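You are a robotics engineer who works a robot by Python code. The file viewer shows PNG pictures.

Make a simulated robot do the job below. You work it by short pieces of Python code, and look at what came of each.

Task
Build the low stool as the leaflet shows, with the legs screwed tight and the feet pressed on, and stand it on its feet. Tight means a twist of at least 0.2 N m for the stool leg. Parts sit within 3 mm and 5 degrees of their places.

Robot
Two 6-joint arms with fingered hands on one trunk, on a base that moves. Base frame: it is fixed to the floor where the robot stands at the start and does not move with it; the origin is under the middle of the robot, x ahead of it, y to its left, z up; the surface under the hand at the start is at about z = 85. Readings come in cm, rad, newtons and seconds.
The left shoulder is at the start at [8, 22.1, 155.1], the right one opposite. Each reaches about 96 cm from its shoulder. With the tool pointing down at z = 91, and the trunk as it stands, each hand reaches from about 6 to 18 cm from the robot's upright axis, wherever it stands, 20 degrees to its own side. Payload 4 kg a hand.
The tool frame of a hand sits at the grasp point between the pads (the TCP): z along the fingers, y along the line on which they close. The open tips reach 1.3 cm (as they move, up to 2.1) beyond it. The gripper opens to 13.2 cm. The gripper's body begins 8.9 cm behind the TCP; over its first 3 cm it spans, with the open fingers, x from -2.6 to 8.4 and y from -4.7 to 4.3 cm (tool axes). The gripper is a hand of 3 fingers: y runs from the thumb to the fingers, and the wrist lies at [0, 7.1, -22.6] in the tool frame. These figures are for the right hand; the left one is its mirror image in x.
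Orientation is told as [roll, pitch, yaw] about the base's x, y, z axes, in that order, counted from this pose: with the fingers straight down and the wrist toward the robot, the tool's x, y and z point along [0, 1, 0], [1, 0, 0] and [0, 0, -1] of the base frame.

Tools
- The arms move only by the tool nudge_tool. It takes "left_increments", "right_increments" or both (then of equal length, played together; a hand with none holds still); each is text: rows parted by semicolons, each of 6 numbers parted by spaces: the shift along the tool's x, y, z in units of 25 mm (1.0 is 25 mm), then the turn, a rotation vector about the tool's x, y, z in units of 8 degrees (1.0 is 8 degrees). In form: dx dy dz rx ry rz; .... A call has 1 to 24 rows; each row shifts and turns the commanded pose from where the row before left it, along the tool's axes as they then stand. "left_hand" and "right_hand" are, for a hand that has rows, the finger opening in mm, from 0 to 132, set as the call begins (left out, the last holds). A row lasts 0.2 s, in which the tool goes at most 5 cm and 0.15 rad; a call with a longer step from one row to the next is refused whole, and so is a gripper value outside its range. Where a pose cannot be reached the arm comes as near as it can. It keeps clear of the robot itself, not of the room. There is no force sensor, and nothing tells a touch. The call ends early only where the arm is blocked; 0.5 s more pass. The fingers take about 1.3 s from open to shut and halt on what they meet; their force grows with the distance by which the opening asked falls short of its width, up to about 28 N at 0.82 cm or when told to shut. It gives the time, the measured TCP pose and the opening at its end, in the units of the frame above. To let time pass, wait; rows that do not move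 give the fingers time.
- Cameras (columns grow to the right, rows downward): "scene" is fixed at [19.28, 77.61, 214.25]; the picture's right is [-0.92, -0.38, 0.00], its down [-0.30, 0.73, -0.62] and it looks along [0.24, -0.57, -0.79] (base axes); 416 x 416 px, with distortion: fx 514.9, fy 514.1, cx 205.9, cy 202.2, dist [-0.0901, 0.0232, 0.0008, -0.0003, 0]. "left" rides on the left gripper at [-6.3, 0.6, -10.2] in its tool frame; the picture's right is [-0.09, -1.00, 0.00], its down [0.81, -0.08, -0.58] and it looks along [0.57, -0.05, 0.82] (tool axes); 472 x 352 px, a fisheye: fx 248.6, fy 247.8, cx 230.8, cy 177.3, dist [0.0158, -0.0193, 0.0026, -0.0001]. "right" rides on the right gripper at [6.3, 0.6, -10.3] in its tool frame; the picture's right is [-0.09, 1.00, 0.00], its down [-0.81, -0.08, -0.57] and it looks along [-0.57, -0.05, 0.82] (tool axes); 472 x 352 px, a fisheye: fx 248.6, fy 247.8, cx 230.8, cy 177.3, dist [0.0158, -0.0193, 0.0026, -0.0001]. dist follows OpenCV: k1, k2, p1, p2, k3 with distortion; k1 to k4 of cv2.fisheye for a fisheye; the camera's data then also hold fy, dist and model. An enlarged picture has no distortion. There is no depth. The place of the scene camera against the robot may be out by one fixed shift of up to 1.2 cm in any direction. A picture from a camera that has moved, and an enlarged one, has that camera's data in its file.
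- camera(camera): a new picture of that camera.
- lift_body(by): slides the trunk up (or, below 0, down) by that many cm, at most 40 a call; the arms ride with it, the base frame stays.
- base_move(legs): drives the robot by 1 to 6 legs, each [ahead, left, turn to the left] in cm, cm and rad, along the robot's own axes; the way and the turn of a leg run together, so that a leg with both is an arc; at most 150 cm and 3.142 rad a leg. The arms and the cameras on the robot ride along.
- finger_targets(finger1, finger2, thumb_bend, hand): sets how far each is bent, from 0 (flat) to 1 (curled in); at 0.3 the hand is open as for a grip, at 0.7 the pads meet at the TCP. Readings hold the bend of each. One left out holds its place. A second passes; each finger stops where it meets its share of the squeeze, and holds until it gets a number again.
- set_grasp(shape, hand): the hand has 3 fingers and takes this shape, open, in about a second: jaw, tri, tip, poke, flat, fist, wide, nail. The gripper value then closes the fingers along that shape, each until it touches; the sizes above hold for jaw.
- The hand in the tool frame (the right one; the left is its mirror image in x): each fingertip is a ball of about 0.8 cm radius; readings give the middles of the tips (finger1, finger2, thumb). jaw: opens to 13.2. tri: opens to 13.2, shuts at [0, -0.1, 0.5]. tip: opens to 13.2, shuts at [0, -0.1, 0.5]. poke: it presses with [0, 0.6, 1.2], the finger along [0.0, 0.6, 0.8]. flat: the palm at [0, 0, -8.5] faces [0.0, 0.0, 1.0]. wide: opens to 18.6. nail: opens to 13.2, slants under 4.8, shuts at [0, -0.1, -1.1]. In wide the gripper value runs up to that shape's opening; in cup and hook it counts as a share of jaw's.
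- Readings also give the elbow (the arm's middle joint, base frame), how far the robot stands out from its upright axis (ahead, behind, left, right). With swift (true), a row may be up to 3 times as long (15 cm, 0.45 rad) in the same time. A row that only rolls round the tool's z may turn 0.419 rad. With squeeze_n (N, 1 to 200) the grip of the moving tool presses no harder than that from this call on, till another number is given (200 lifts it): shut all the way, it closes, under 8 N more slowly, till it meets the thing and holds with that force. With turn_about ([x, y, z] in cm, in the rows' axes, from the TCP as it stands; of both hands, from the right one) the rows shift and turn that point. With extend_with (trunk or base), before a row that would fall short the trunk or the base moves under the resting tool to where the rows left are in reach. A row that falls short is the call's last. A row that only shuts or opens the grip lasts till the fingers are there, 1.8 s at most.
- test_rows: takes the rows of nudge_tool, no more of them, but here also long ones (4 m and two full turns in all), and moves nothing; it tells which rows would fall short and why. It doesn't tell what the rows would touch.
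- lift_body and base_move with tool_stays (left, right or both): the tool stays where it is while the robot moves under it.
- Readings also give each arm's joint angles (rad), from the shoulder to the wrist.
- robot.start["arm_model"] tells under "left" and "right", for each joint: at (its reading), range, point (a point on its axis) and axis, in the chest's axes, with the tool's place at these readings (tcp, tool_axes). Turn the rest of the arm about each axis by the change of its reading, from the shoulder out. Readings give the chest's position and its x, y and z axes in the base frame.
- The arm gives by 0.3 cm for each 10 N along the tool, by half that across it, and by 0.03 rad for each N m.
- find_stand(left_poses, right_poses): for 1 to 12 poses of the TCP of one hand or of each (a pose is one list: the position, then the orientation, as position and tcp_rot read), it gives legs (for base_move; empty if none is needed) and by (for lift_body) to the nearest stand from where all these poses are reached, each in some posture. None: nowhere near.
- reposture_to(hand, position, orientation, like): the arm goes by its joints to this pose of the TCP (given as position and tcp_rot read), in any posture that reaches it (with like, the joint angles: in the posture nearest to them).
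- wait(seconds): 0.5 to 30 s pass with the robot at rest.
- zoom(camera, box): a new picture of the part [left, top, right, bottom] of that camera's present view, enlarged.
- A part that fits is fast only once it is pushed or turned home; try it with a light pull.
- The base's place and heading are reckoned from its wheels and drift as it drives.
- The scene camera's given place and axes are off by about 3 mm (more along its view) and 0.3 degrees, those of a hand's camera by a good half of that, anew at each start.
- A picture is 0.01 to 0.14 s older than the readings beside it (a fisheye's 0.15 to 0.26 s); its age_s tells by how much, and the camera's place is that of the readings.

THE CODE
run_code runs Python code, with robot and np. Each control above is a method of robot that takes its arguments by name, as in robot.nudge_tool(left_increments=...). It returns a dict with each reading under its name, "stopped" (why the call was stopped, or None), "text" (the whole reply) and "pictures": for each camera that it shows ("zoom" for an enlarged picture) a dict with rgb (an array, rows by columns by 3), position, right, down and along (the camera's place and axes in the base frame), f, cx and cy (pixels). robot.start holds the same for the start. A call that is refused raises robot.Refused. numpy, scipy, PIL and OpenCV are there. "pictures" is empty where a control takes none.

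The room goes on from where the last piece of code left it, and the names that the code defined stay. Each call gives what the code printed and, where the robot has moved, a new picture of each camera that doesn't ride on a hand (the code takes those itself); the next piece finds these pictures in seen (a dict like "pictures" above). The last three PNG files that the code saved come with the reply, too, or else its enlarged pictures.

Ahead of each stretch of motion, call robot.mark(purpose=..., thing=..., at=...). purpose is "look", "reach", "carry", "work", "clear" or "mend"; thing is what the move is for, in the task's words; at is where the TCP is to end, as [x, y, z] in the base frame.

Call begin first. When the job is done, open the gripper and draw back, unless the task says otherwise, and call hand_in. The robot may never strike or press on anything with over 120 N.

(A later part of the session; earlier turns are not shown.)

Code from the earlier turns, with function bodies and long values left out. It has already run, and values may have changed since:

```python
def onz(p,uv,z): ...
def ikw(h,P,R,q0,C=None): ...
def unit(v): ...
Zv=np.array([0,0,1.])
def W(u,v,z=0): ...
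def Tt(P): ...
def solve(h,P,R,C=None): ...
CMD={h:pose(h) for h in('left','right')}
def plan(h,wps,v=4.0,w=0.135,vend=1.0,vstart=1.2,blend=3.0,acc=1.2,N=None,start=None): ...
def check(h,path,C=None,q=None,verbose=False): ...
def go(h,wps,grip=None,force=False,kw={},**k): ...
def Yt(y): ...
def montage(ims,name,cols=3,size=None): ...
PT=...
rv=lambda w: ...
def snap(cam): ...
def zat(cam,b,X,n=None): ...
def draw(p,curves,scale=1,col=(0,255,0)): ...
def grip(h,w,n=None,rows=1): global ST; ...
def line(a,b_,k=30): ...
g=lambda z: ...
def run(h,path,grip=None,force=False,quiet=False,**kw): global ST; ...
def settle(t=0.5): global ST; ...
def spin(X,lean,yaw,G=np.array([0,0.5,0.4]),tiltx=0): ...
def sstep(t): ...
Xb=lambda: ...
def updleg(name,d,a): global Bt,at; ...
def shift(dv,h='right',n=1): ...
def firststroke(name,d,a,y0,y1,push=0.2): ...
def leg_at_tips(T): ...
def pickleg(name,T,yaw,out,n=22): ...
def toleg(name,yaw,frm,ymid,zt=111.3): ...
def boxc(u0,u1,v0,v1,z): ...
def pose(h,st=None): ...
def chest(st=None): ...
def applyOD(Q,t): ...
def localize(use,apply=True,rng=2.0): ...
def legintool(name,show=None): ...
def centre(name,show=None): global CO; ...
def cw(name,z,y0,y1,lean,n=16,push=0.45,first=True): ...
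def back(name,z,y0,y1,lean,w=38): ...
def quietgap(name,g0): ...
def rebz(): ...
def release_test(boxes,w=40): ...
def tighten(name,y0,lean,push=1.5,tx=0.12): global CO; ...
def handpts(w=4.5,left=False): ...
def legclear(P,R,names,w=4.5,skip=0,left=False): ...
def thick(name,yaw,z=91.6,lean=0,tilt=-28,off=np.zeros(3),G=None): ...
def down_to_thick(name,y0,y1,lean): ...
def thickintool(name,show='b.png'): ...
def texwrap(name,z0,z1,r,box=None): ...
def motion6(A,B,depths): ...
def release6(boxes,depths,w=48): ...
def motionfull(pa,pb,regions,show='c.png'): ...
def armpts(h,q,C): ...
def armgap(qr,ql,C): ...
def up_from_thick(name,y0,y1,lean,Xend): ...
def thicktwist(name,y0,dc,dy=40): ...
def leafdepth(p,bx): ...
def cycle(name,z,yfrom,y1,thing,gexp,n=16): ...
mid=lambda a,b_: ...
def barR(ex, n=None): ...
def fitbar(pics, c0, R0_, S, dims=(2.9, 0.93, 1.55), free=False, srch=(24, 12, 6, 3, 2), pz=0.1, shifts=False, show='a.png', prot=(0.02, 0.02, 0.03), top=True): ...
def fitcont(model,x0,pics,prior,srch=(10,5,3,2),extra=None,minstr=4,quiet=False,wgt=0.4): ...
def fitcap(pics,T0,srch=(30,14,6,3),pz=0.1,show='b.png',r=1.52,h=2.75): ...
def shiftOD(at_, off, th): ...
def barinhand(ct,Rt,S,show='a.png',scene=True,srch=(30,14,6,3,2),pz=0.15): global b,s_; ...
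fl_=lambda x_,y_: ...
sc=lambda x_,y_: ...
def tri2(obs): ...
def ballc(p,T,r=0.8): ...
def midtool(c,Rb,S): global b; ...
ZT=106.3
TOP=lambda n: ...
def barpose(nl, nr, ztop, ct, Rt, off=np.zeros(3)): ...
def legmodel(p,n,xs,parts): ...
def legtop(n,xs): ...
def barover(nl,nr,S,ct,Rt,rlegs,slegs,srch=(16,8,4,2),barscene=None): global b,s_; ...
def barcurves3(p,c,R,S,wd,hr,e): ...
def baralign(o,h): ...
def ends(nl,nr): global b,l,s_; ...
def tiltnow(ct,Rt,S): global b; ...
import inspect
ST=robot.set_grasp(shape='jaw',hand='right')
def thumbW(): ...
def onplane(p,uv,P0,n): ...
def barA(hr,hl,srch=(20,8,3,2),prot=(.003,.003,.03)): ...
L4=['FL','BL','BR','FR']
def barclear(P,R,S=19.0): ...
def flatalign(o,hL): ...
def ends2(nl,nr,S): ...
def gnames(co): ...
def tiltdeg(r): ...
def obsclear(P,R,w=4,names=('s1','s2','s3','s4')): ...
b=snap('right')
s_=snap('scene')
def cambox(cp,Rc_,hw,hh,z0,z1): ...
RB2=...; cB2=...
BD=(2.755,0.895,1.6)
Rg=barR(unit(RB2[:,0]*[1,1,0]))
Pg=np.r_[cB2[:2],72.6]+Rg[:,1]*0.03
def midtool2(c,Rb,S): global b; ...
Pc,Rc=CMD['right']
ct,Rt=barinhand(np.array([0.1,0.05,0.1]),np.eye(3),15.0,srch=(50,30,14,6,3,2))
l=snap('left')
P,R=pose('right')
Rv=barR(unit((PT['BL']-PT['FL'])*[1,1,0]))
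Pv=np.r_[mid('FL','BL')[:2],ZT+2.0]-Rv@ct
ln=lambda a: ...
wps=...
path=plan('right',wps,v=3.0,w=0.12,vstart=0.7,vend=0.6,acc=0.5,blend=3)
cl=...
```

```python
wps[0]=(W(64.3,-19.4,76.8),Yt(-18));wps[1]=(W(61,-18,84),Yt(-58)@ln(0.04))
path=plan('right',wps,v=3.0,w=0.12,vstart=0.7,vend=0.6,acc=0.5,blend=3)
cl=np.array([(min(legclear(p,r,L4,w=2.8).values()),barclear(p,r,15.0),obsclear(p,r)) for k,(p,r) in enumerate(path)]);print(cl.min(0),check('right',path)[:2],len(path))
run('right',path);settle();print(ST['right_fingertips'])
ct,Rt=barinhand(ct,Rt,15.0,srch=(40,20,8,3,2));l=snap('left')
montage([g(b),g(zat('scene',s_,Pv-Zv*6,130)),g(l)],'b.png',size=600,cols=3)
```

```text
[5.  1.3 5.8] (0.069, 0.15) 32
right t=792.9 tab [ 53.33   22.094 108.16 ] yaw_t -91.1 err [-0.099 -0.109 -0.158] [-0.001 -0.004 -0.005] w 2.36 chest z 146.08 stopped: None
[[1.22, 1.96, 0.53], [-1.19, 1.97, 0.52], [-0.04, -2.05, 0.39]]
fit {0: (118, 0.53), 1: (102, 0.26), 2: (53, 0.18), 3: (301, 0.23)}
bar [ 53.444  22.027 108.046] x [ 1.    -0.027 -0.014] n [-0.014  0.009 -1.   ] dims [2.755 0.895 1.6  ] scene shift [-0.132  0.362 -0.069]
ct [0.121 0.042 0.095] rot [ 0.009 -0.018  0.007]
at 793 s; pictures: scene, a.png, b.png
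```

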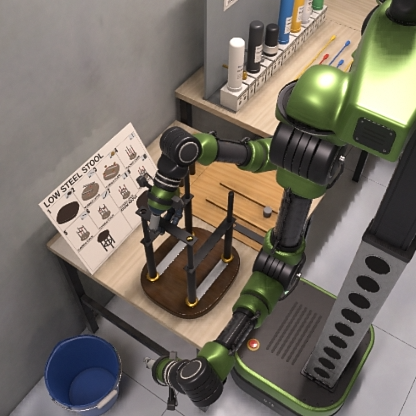

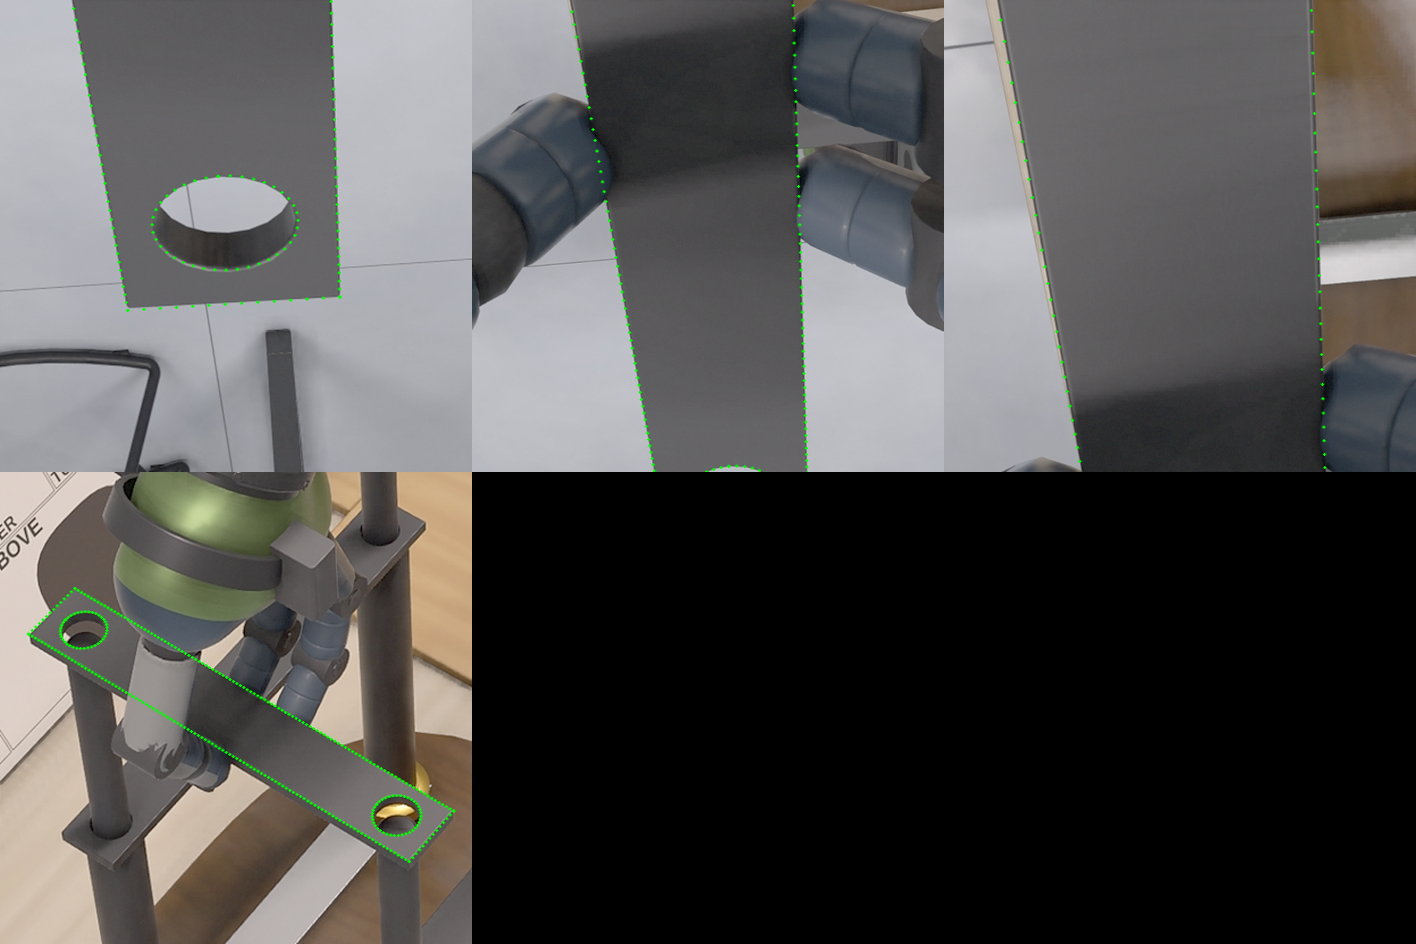

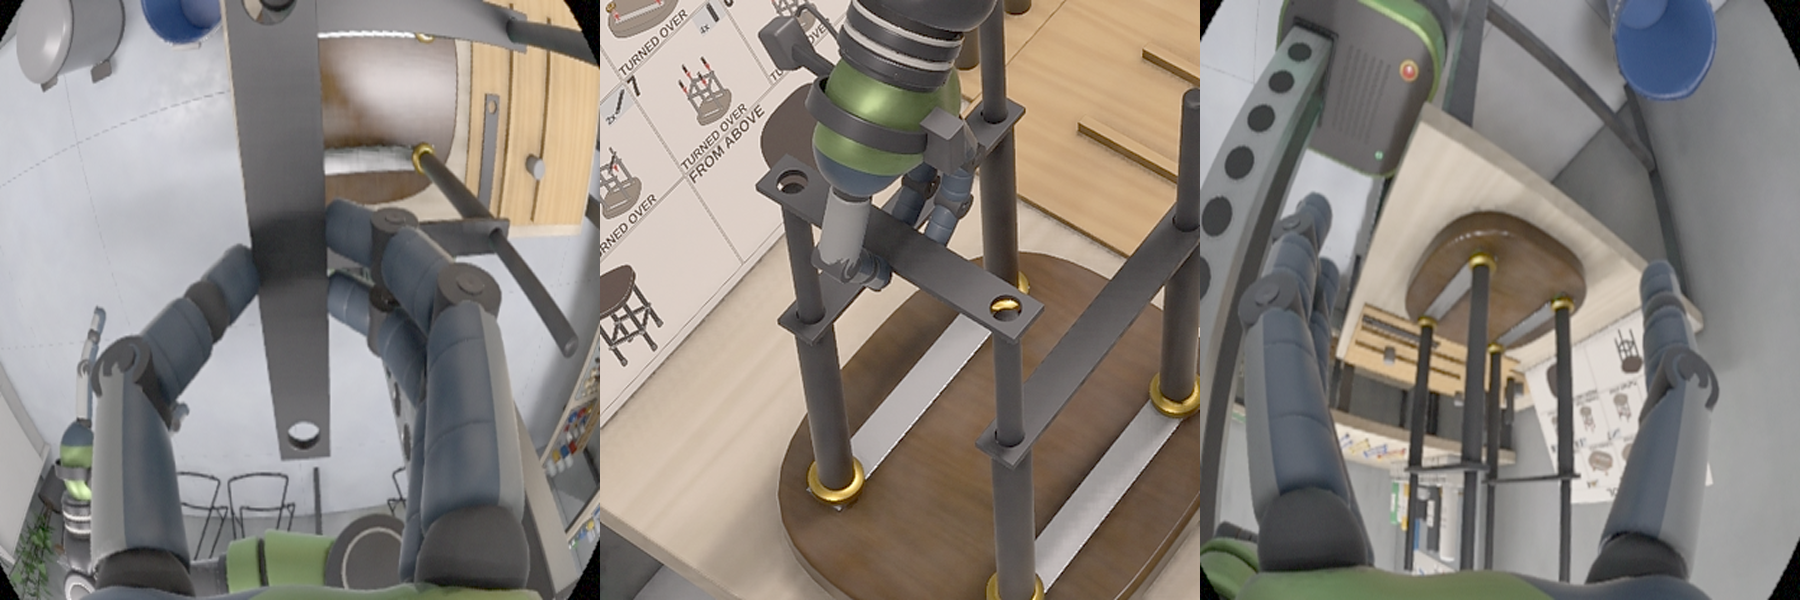

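```python
RL=[('FR',85,[('K',77,91)]),('FR',100,[('T',95,105.5),('O',)])]
SL_=[('BL',99,[('K',84,91.5),('T',95.5,104)]),('FL',99,[('K',84,91.5),('T',95.5,104)]),('FR',100,[('T',96,105.5),('O',)]),('BR',88,[('K',80,91.5)])]
o=barover('FL','BL',15.0,ct,Rt,RL,SL_,srch=(30,14,6,3,2));ct,Rt=o[5],o[6]
def ends3(S):
    P,R=pose('right');c_=P+R@ct;e_=(R@Rt)[:,0]
    montage([g(zat('right',b,c_-e_*S/2,60)),g(zat('right',b,c_+e_*S/2,80)),g(zat('scene',s_,c_-e_*S/2-Zv*0.5,24)),g(zat('scene',s_,c_+e_*S/2-Zv*0.5,24))],'b.png',size=400,cols=4)
ends3(15.0)
```

```text
fit {0: (171, 0.43), 1: (110, 0.23), 2: (54, 0.02), 3: (201, 0.25), 4: (410, 0.25), 5: (56, 0.21), 6: (88, 0.02), 7: (110, 0.22), 8: (120, 0.39), 9: (88, 0.21), 10: (60, 0.24)}
ct [0.13  0.047 0.064] rot [ 0.008 -0.016  0.008] stool [ 0.036 -0.039  0.     0.001 -0.001  0.04 ] cam [ 0.102 -0.359  0.158] [ 0.001 -0.002 -0.001]
hole-top L [-0.297  0.422  1.681] R [-0.352  0.252  1.464] normal [-0.012  0.007 -1.   ]
at 793 s; pictures: a.png, b.png
```

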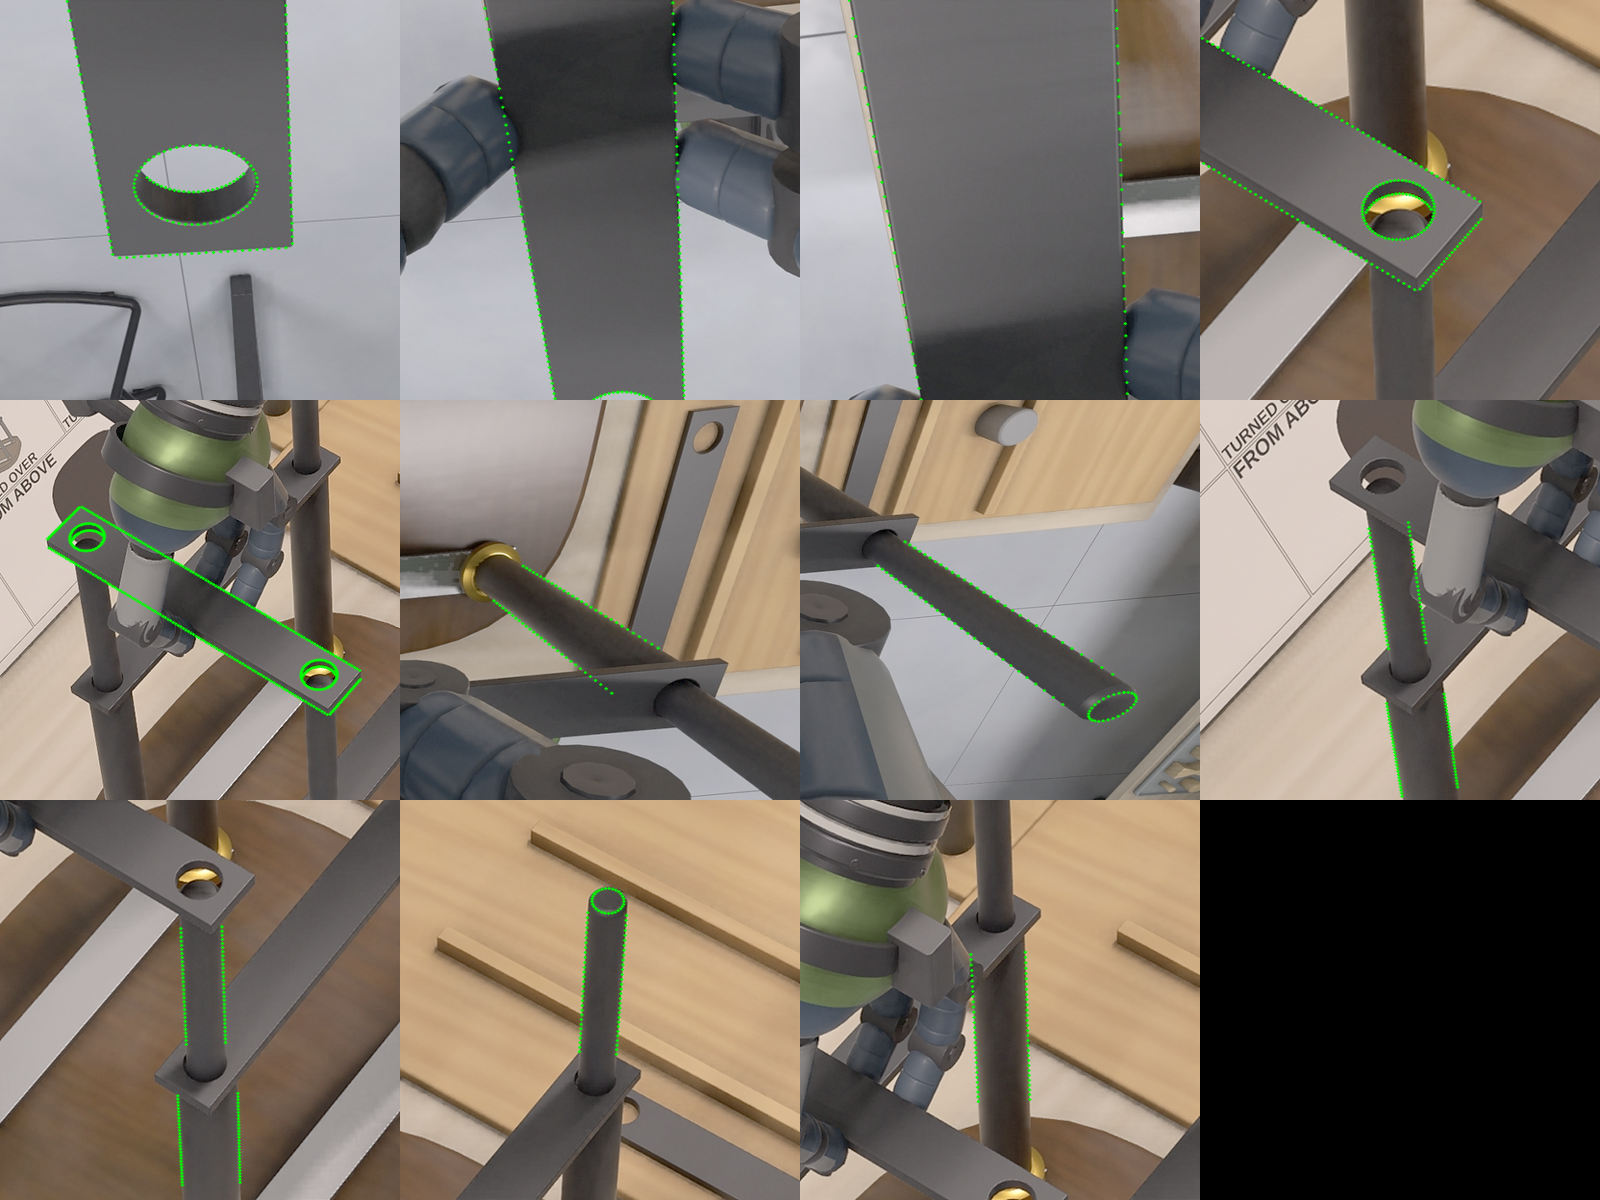

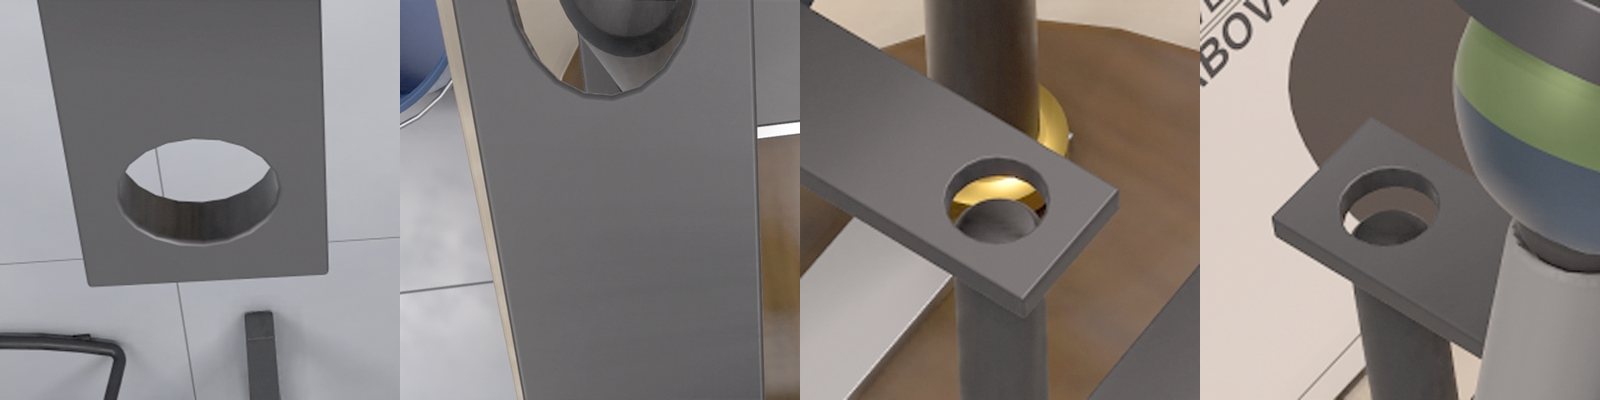

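```python
go('right',[flatalign(o,1.05)],v=0.6,vstart=0.5,vend=0.3);settle()
o=barover('FL','BL',15.0,ct,Rt,RL,SL_,srch=(20,10,4,2));ct,Rt=o[5],o[6];ends3(15.0)
```

```text
right t=794.1 tab [ 53.858  21.831 107.54 ] yaw_t -90.6 err [ 0.106 -0.033 -0.146] [-0.004 -0.002 -0.006] w 2.36 chest z 146.08 stopped: None
fit {0: (171, 0.53), 1: (110, 0.25), 2: (53, 0.05), 3: (201, 0.25), 4: (408, 0.19), 5: (57, 0.18), 6: (87, 0.03), 7: (110, 0.21), 8: (120, 0.48), 9: (88, 0.23), 10: (56, 0.2)}
ct [0.118 0.046 0.072] rot [ 0.009 -0.016  0.007] stool [ 0.04  -0.046  0.     0.001 -0.001  0.069] cam [ 0.148 -0.255  0.168] [ 0.    -0.001  0.001]
hole-top L [0.177 0.041 1.046] R [0.124 0.001 0.804] normal [-0.014  0.006 -1.   ]
at 795 s; pictures: scene, a.png, b.png
```

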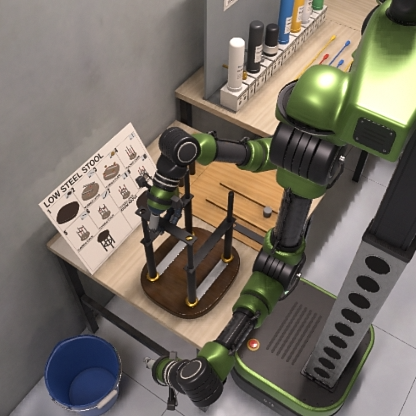

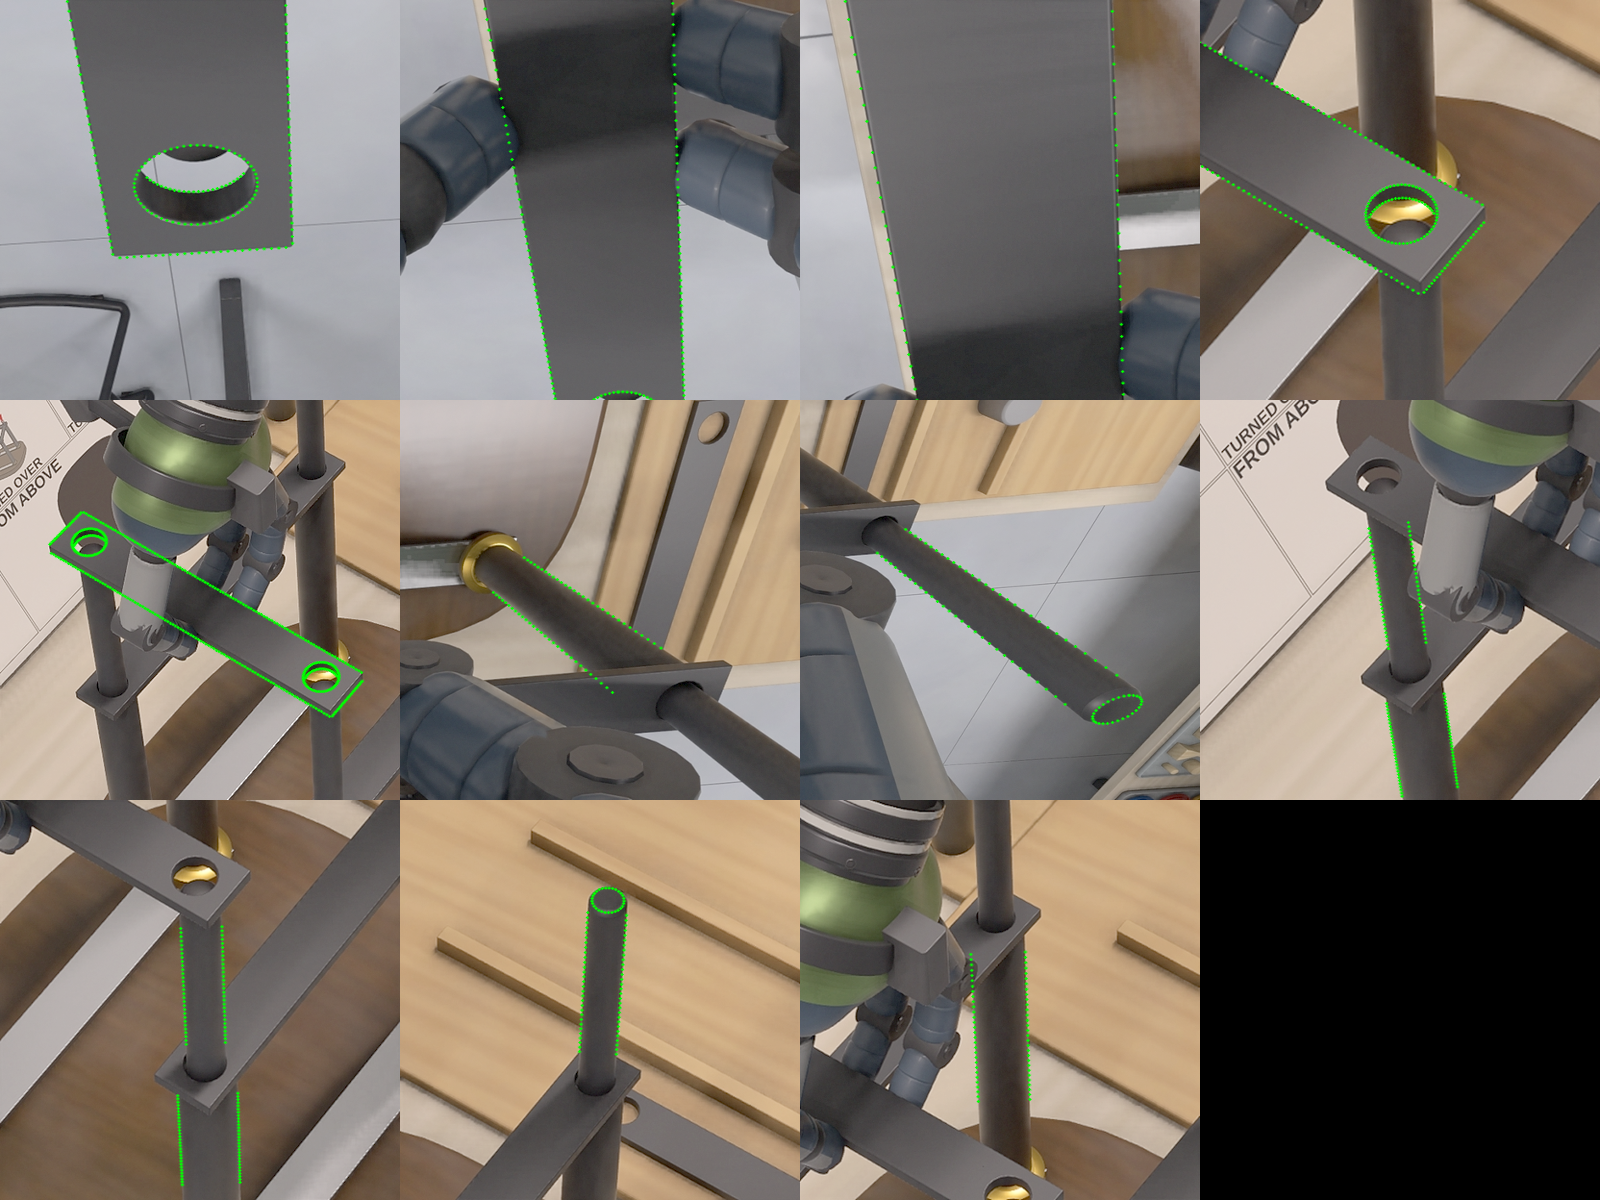

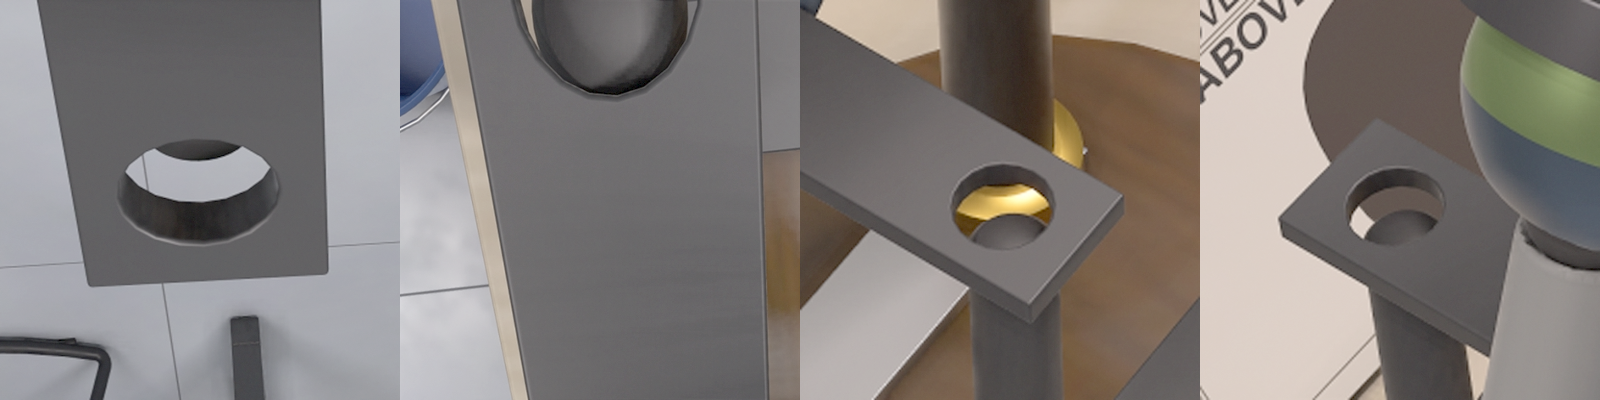

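```python
Pc,Rc=CMD['right'];P1=Pc+W(-0.11,-0.02,0)
run('right',[(P1-Zv*0.1,Rc),(P1-Zv*0.15,Rc),(P1-Zv*0.5,Rc),(P1-Zv*0.9,Rc),(P1-Zv*1.3,Rc),(P1-Zv*1.8,Rc)]);settle()
print(ST['right_fingertips']);tiltnow(ct,Rt,15.0);s_=snap('scene');ends3(15.0)
```

```text
right t=796.3 tab [ 53.836  21.888 105.69 ] yaw_t -90.1 err [ 0.193  0.043 -0.196] [-0.004 -0.001  0.002] w 2.4 chest z 146.08 stopped: None
[[1.22, 1.96, 0.53], [-1.19, 1.97, 0.52], [-0.04, -2.05, 0.39]]
bar z 105.66 slope 0.003 in tool [0.118 0.022 0.05 ]
at 797 s; pictures: scene, b.png
```

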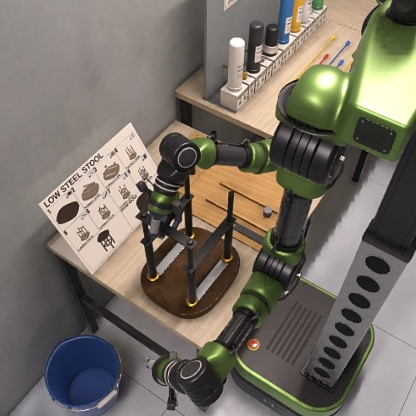

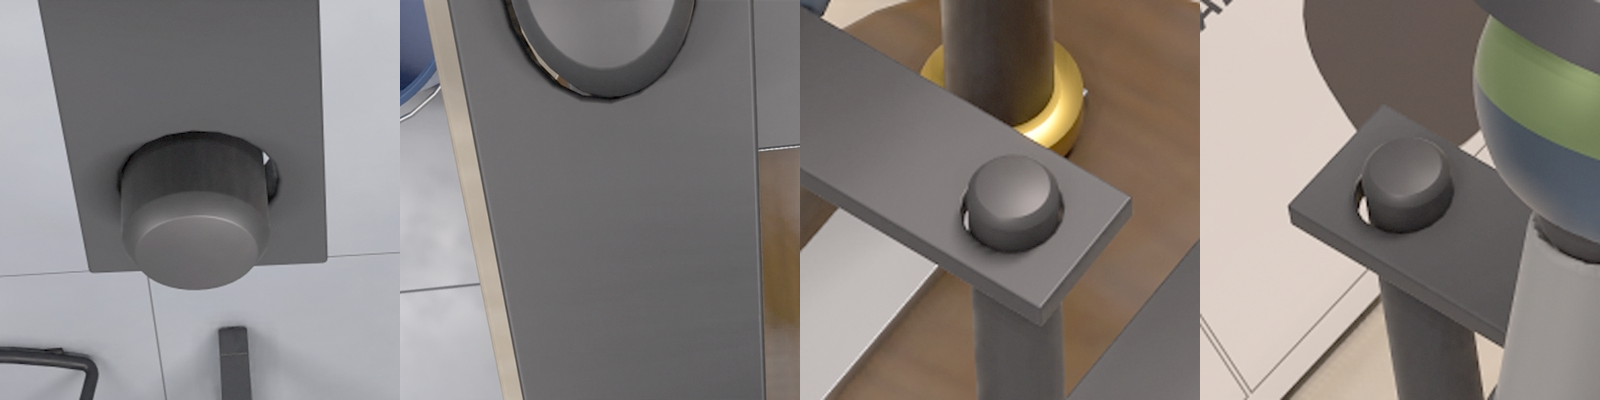

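```python
Pc,Rc=CMD['right'];Gm=ct+np.array([0,0,0.3]);X0=Pc+Rc@Gm+W(-0.1,0,0)
def leanat(X,R,a): R2=R@rv([a,0,0]);return X-R2@Gm,R2
go('right',[leanat(X0-Zv*1.5,Rc,0.0),leanat(X0-Zv*8.2,Rc,0.165)],v=1.2,vstart=0.5,vend=0.6,acc=0.4,blend=1);settle()
print(ST['right_fingertips']);tiltnow(ct,Rt,15.0);s_=snap('scene');l=snap('left')
P,R=pose('right');print('tip in tool',R.T@(o[3]-P))
montage([g(zat('scene',s_,W(58,22,103),75)),g(zat('left',l,W(54,22,98),150))[::-1,::-1],g(b)],'b.png',size=520)
```

```text
right t=798.9 tab [53.632 21.792 97.42 ] yaw_t -90.2 err [ 0.089  0.009 -0.269] [-0.002 -0.005  0.   ] w 2.39 chest z 146.08 stopped: None
[[1.22, 1.96, 0.53], [-1.19, 1.97, 0.52], [-0.04, -2.05, 0.39]]
bar z 97.36 slope -0.006 in tool [0.118 0.026 0.064]
tip in tool [ 7.791 -1.402 -8.982]
at 799 s; pictures: scene, b.png
```

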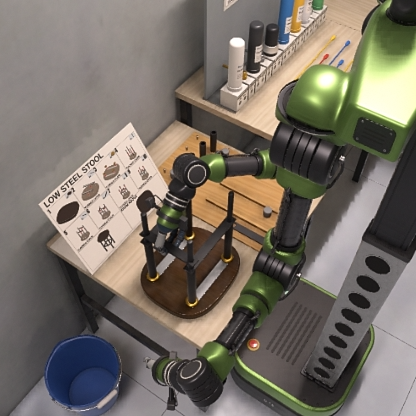

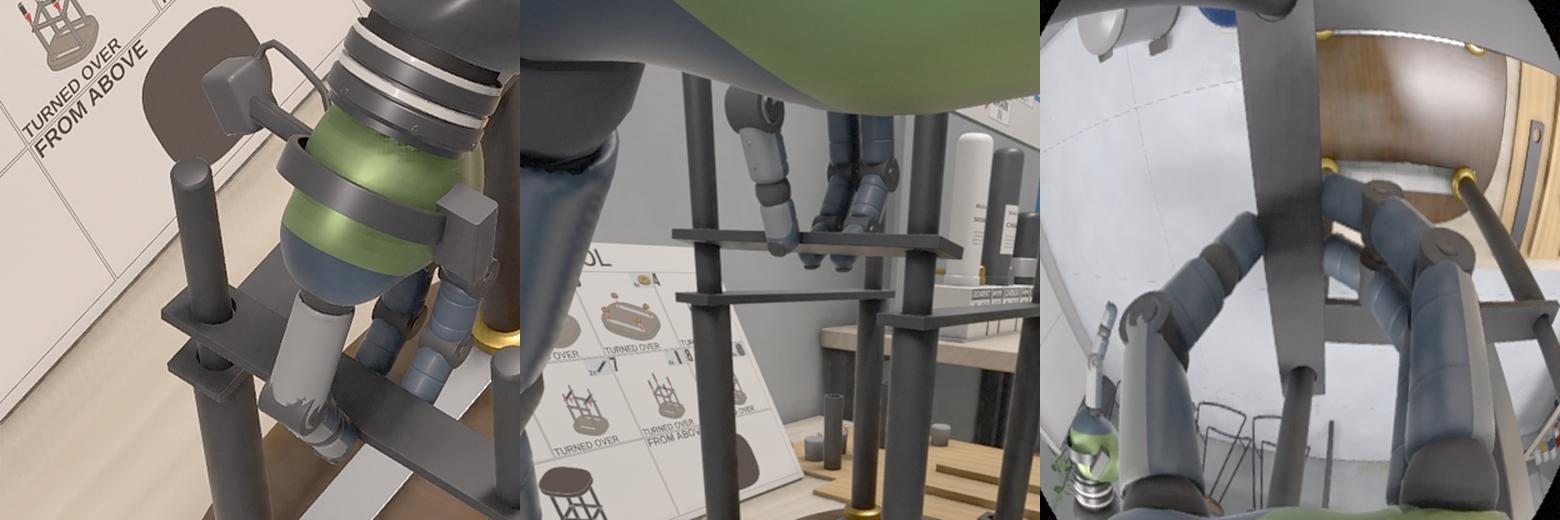

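```python
go('right',[leanat(X0-Zv*9.0,Rc,0.19),leanat(X0-Zv*10.7,Rc,0.19)],v=0.6,vstart=0.4,vend=0.3,acc=0.3,blend=0.5);settle()
print(ST['right_fingertips']);tiltnow(ct,Rt,15.0);s_=snap('scene');l=snap('left')
montage([g(zat('scene',s_,W(56,22,100),80)),g(zat('left',l,W(54,22,95),130))[::-1,::-1],g(b)],'b.png',size=520)
```

```text
right t=800.9 tab [53.718 21.77  95.15 ] yaw_t -90.2 err [ 0.176 -0.004 -0.038] [ 0.001 -0.005 -0.   ] w 2.39 chest z 146.07 stopped: None
[[1.22, 1.96, 0.53], [-1.19, 1.97, 0.52], [-0.04, -2.05, 0.39]]
bar z 95.02 slope 0.008 in tool [0.118 0.028 0.113]
at 801 s; pictures: scene, b.png
```

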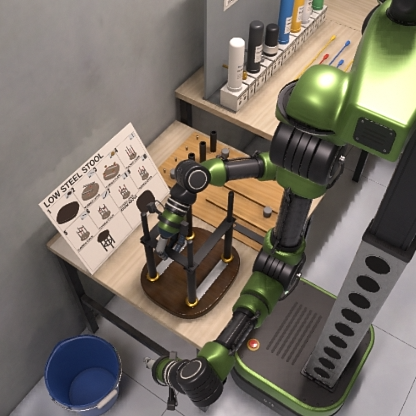

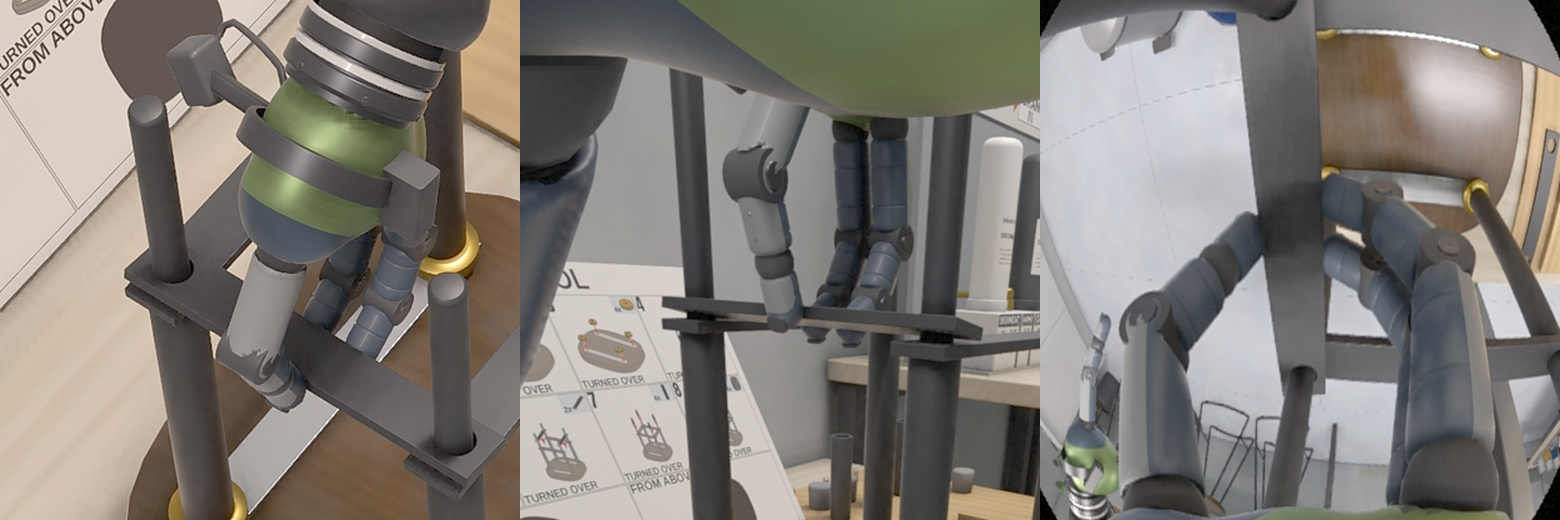

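```python
Pc,Rc=CMD['right']
robot.mark(purpose='clear',thing='short black bar',at=(Pc+Zv*15).tolist())
grip('right',40);settle()
s_=snap('scene');l=snap('left')
montage([g(zat('scene',s_,W(56,22,97),80)),g(zat('left',l,W(54,22,95),130))[::-1,::-1],g(zat('scene',s_,W(44,-8,72),80))],'b.png',size=520)
cD=(PT['Db']+PT['Df'])/2
for z in(110,100,90,80,72): print(z,[float(solve('right',W(44.5,-12,z),Yt(-90)@ln(a))[1].round(2)) for a in(-0.2,0,0.2,0.35)],solve('right',W(44.5,-12,z),Yt(-90))[0].round(2))
```

```text
right t=802.5 tab [53.778 21.732 95.15 ] yaw_t -90.2 err [ 0.236 -0.042 -0.038] [ 0.001 -0.005 -0.   ] w 3.92 chest z 146.07 stopped: None
[[1.21, 2.82, 0.49], [-1.22, 2.7, 0.56], [0.03, -2.93, 0.29]] [0.58, 0.58, 0.58]
110 [-0.15, -0.01, -0.04, -0.01] [-0.52 -0.12  0.    2.57  0.66 -1.97  2.5 ]
100 [0.22, 0.18, 0.18, 0.21] [-0.52 -0.31  0.    2.39  0.6  -1.67  2.27]
90 [0.45, 0.43, 0.45, 0.49] [-0.52 -0.38  0.    2.14  0.61 -1.4   2.09]
80 [0.75, 0.73, 0.76, 0.73] [-0.52 -0.36  0.    1.83  0.66 -1.17  1.92]
72 [0.91, 0.86, 0.84, 0.83] [-0.52 -0.29  0.    1.54  0.73 -0.99  1.75]
at 803 s; pictures: scene, b.png
```

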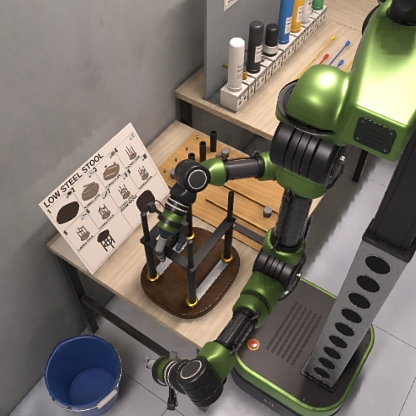

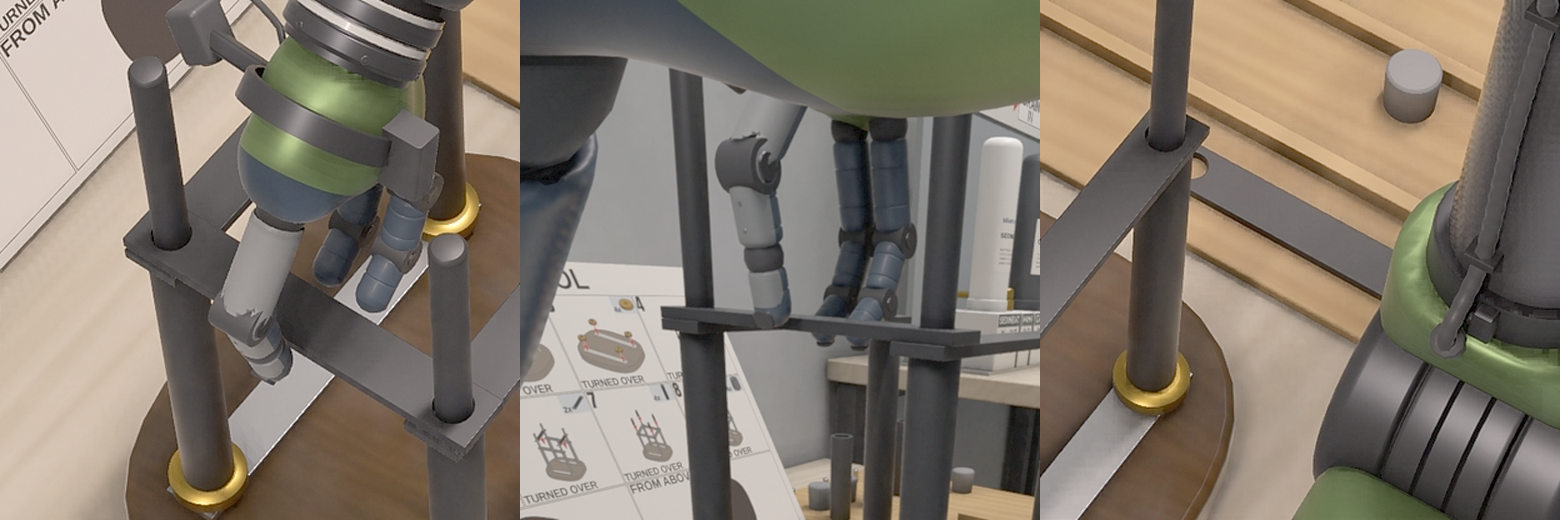

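```python
Pc,Rc=CMD['right']
Gf=np.array([0,4.75,0.52])
Pf,Rf=spin(W(44.5,-13.05,74.6),20,-90.4,G=Gf)
wps=[(Pc+Zv*5.5,Rc),(W(53.3,0,101),Yt(-90)@ln(0.15)),(W(49,-9.5,94),Yt(-90)@ln(0.25)),(Pf+W(0,-0.5,6),Rf),(Pf,Rf)]
path=plan('right',wps,v=3.8,vstart=1.0,vend=0.7,blend=3)
print([min(legclear(p,r,L4,w=(4 if k<6 else 8)).values()) for k,(p,r) in enumerate(path)],check('right',path)[:2],Tt(Pf))
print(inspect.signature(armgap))
```

```text
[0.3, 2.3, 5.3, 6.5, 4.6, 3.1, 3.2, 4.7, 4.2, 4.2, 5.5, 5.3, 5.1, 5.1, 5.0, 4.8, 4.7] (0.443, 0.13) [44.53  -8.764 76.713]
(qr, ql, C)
at 803 s; pictures: none, as the robot has not moved
```

```python
q_=np.array(ST['right_joint angles']);gaps=[]
for p,r in path:
    q_,_=ikw('right',p,r,q_);gaps.append(armgap(q_,np.array(ST['left_joint angles']),chest()))
print(np.round(gaps,1) if np.ndim(gaps[0])==0 else gaps[::4])
assert np.min([x if np.ndim(x)==0 else x[0] for x in gaps])>3
run('right',path[:4],quiet=True)
robot.mark(purpose='reach',thing='short black bar',at=(Pf-Zv*3).tolist())
run('right',path[4:],grip=80);settle();print(ST['right_fingertips'])
b=snap('right');s_=snap('scene');l=snap('left')
montage([g(b),g(zat('scene',s_,W(44,-8,74),80)),g(zat('left',l,W(44,-8,73),80))[::-1,::-1]],'b.png',size=600)
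```

```text
[27.5 27.5 28.8 29.9 30.5 31.5 32.9 34.3 35.4 36.6 38.  38.5 38.6 39.1 39.8 40.3 40.6]
right t=808.4 tab [44.449 -8.653 76.46 ] yaw_t -90.5 err [-0.081  0.112 -0.253] [-0.006 -0.002 -0.002] w 8.03 chest z 146.15 stopped: None
[[1.18, 4.87, 0.48], [-1.28, 4.82, 0.44], [0.04, -4.81, 0.36]]
at 809 s; pictures: scene, b.png
```

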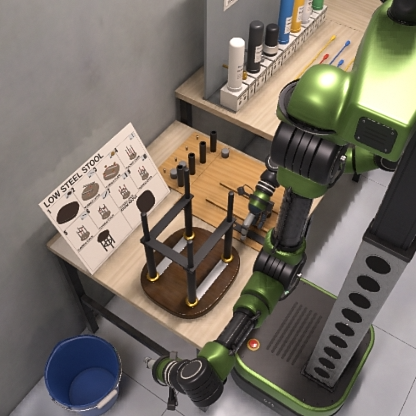

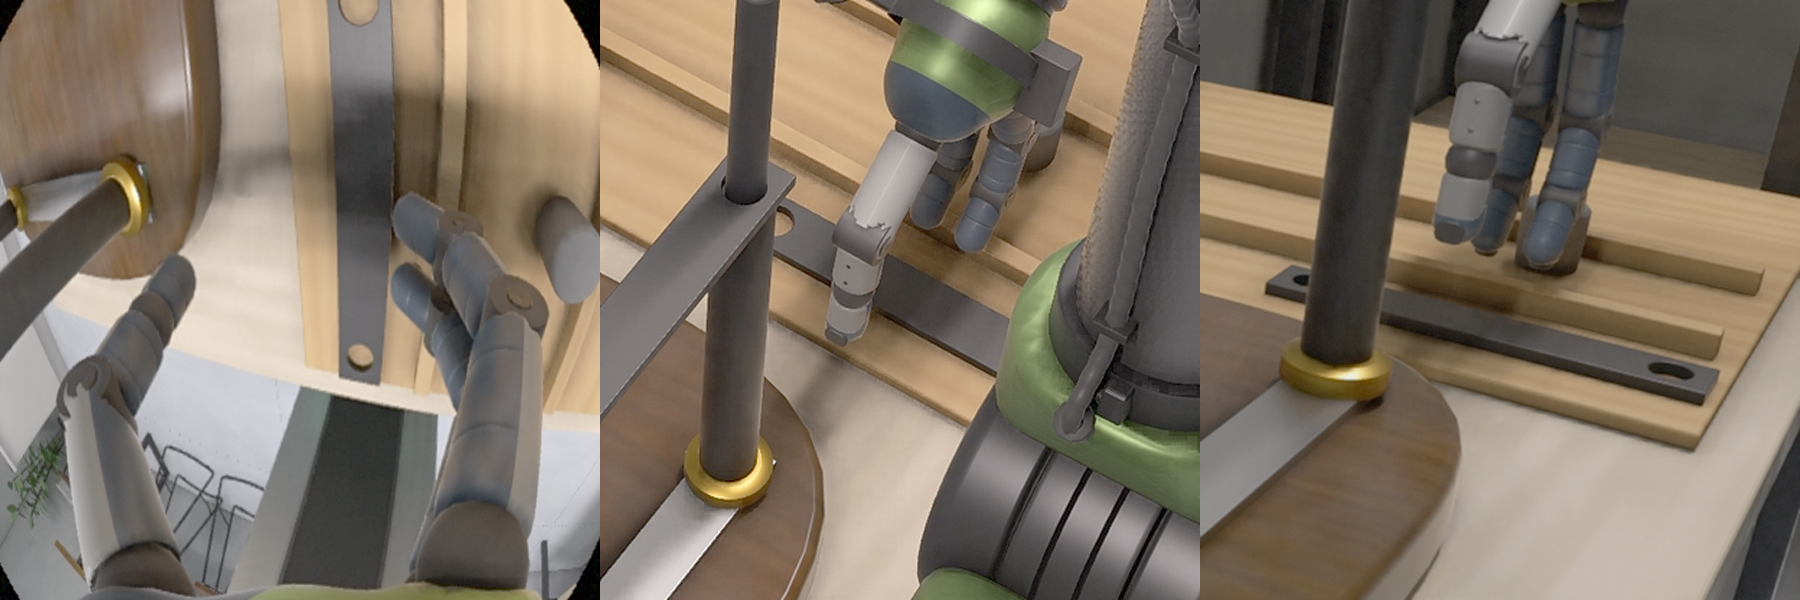

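```python
RD=barR(unit((PT['Db']-PT['Df'])*[1,1,0]));cD=(PT['Db']+PT['Df'])/2
pics=[zat('right',b,PT['Df']),zat('right',b,cD,120),zat('right',b,PT['Db'])]
cD2,RD2,_=fitbar(pics,cD+Zv*0.1,RD,15.0,dims=BD,srch=(30,14,8,4,2),prot=(.003,.003,.02),pz=0.15,show='a.png')
px=lambda x,y:np.array([x*472/600,y*352/600])
zb=cD2[2]-0.6
print('edge',[Tt(onz(b,px(*p),zb)).round(2) for p in[(279,10),(290,180),(306,366)]])
print('seat',[Tt(onz(b,px(*p),72.0)).round(2) for p in[(218,30),(220,110),(212,190),(190,245)]])
rail=[line(W(36,v_,z_),W(54,v_,z_),40) for v_,z_ in[(-14.3,zb),(-14.3,zb+1.15),(-15.3,zb+1.15)]]
P,R=pose('right');tips=[P+R@np.array(t) for t in ST['right_fingertips']];print([Tt(t) for t in tips])
zs=[zat('right',b,W(48,-13.5,71),110),zat('scene',s_,W(46,-13.5,72),45),zat('left',l,W(42,-13.5,72),40)]
montage([draw(dict(z,rgb=g(z)),rail+[ballc(z,t) for t in tips],520/z['rgb'].shape[0]) for z in zs],'b.png',size=520)
```

```text
fit {0: (120, 0.41), 1: (102, 0.18), 2: (81, 0.36)}
bar [ 44.477 -10.628  71.357] x [ 1.    -0.007  0.002] n [ 0.002  0.001 -1.   ] dims [2.755 0.895 1.6  ] scene shift [0. 0. 0.]
edge [array([51.93, -6.84, 70.76]), array([45.25, -6.65, 70.76]), array([35.21, -6.7 , 70.76])]
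seat [array([51.63, -4.16, 72.  ]), array([48.57, -3.72, 72.  ]), array([45.29, -2.48, 72.  ]), array([42.56, -0.05, 72.  ])]
[array([ 45.599, -13.077,  74.372]), array([ 43.14 , -13.02 ,  74.422]), array([44.538, -3.991, 77.739])]
at 809 s; pictures: a.png, b.png
```

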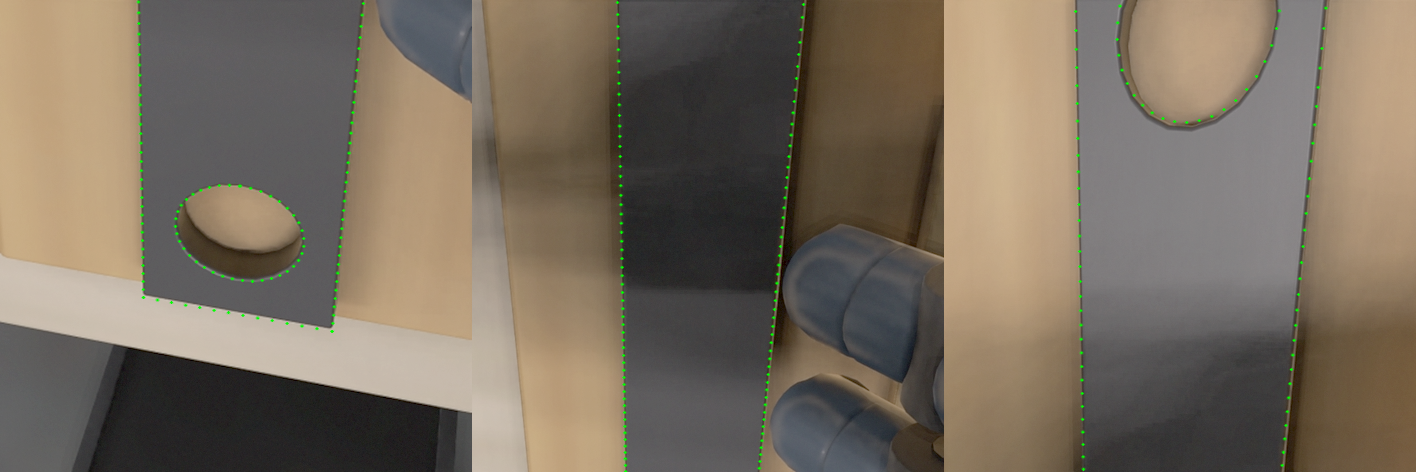

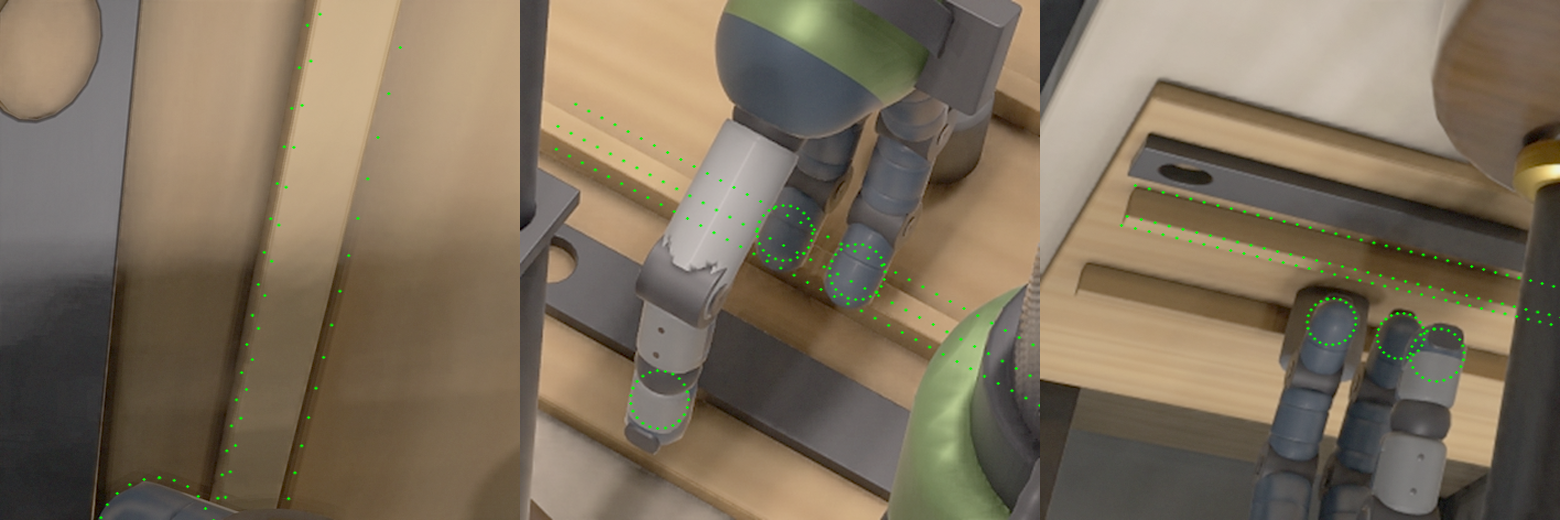

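```python
Pc,Rc=CMD['right']
P1=Pc+W(0.1,-0.06,71.75-74.4)
go('right',[(P1,Rc)],v=0.9,vstart=0.7,vend=0.3,acc=0.3);settle()
P,R=pose('right');tips=[P+R@np.array(t) for t in ST['right_fingertips']];print([Tt(t) for t in tips],ST['right_fingertips'])
b=snap('right');s_=snap('scene');l=snap('left')
zs=[zat('right',b,W(44.5,-13,71.5),130),zat('scene',s_,W(45,-13,72),40),zat('left',l,W(44,-13,72),36)]
montage([g(z) for z in zs],'b.png',size=520)
```

```text
right t=810.0 tab [44.708 -8.852 74.09 ] yaw_t -90.5 err [ 0.078 -0.027  0.027] [-0.007 -0.004 -0.003] w 7.95 chest z 146.16 stopped: None
[array([ 45.909, -13.121,  72.045]), array([ 43.489, -13.138,  72.01 ]), array([44.794, -4.202, 75.349])] [[1.24, 4.69, 0.48], [-1.18, 4.74, 0.49], [0.04, -4.81, 0.36]]
at 810 s; pictures: scene, b.png
```

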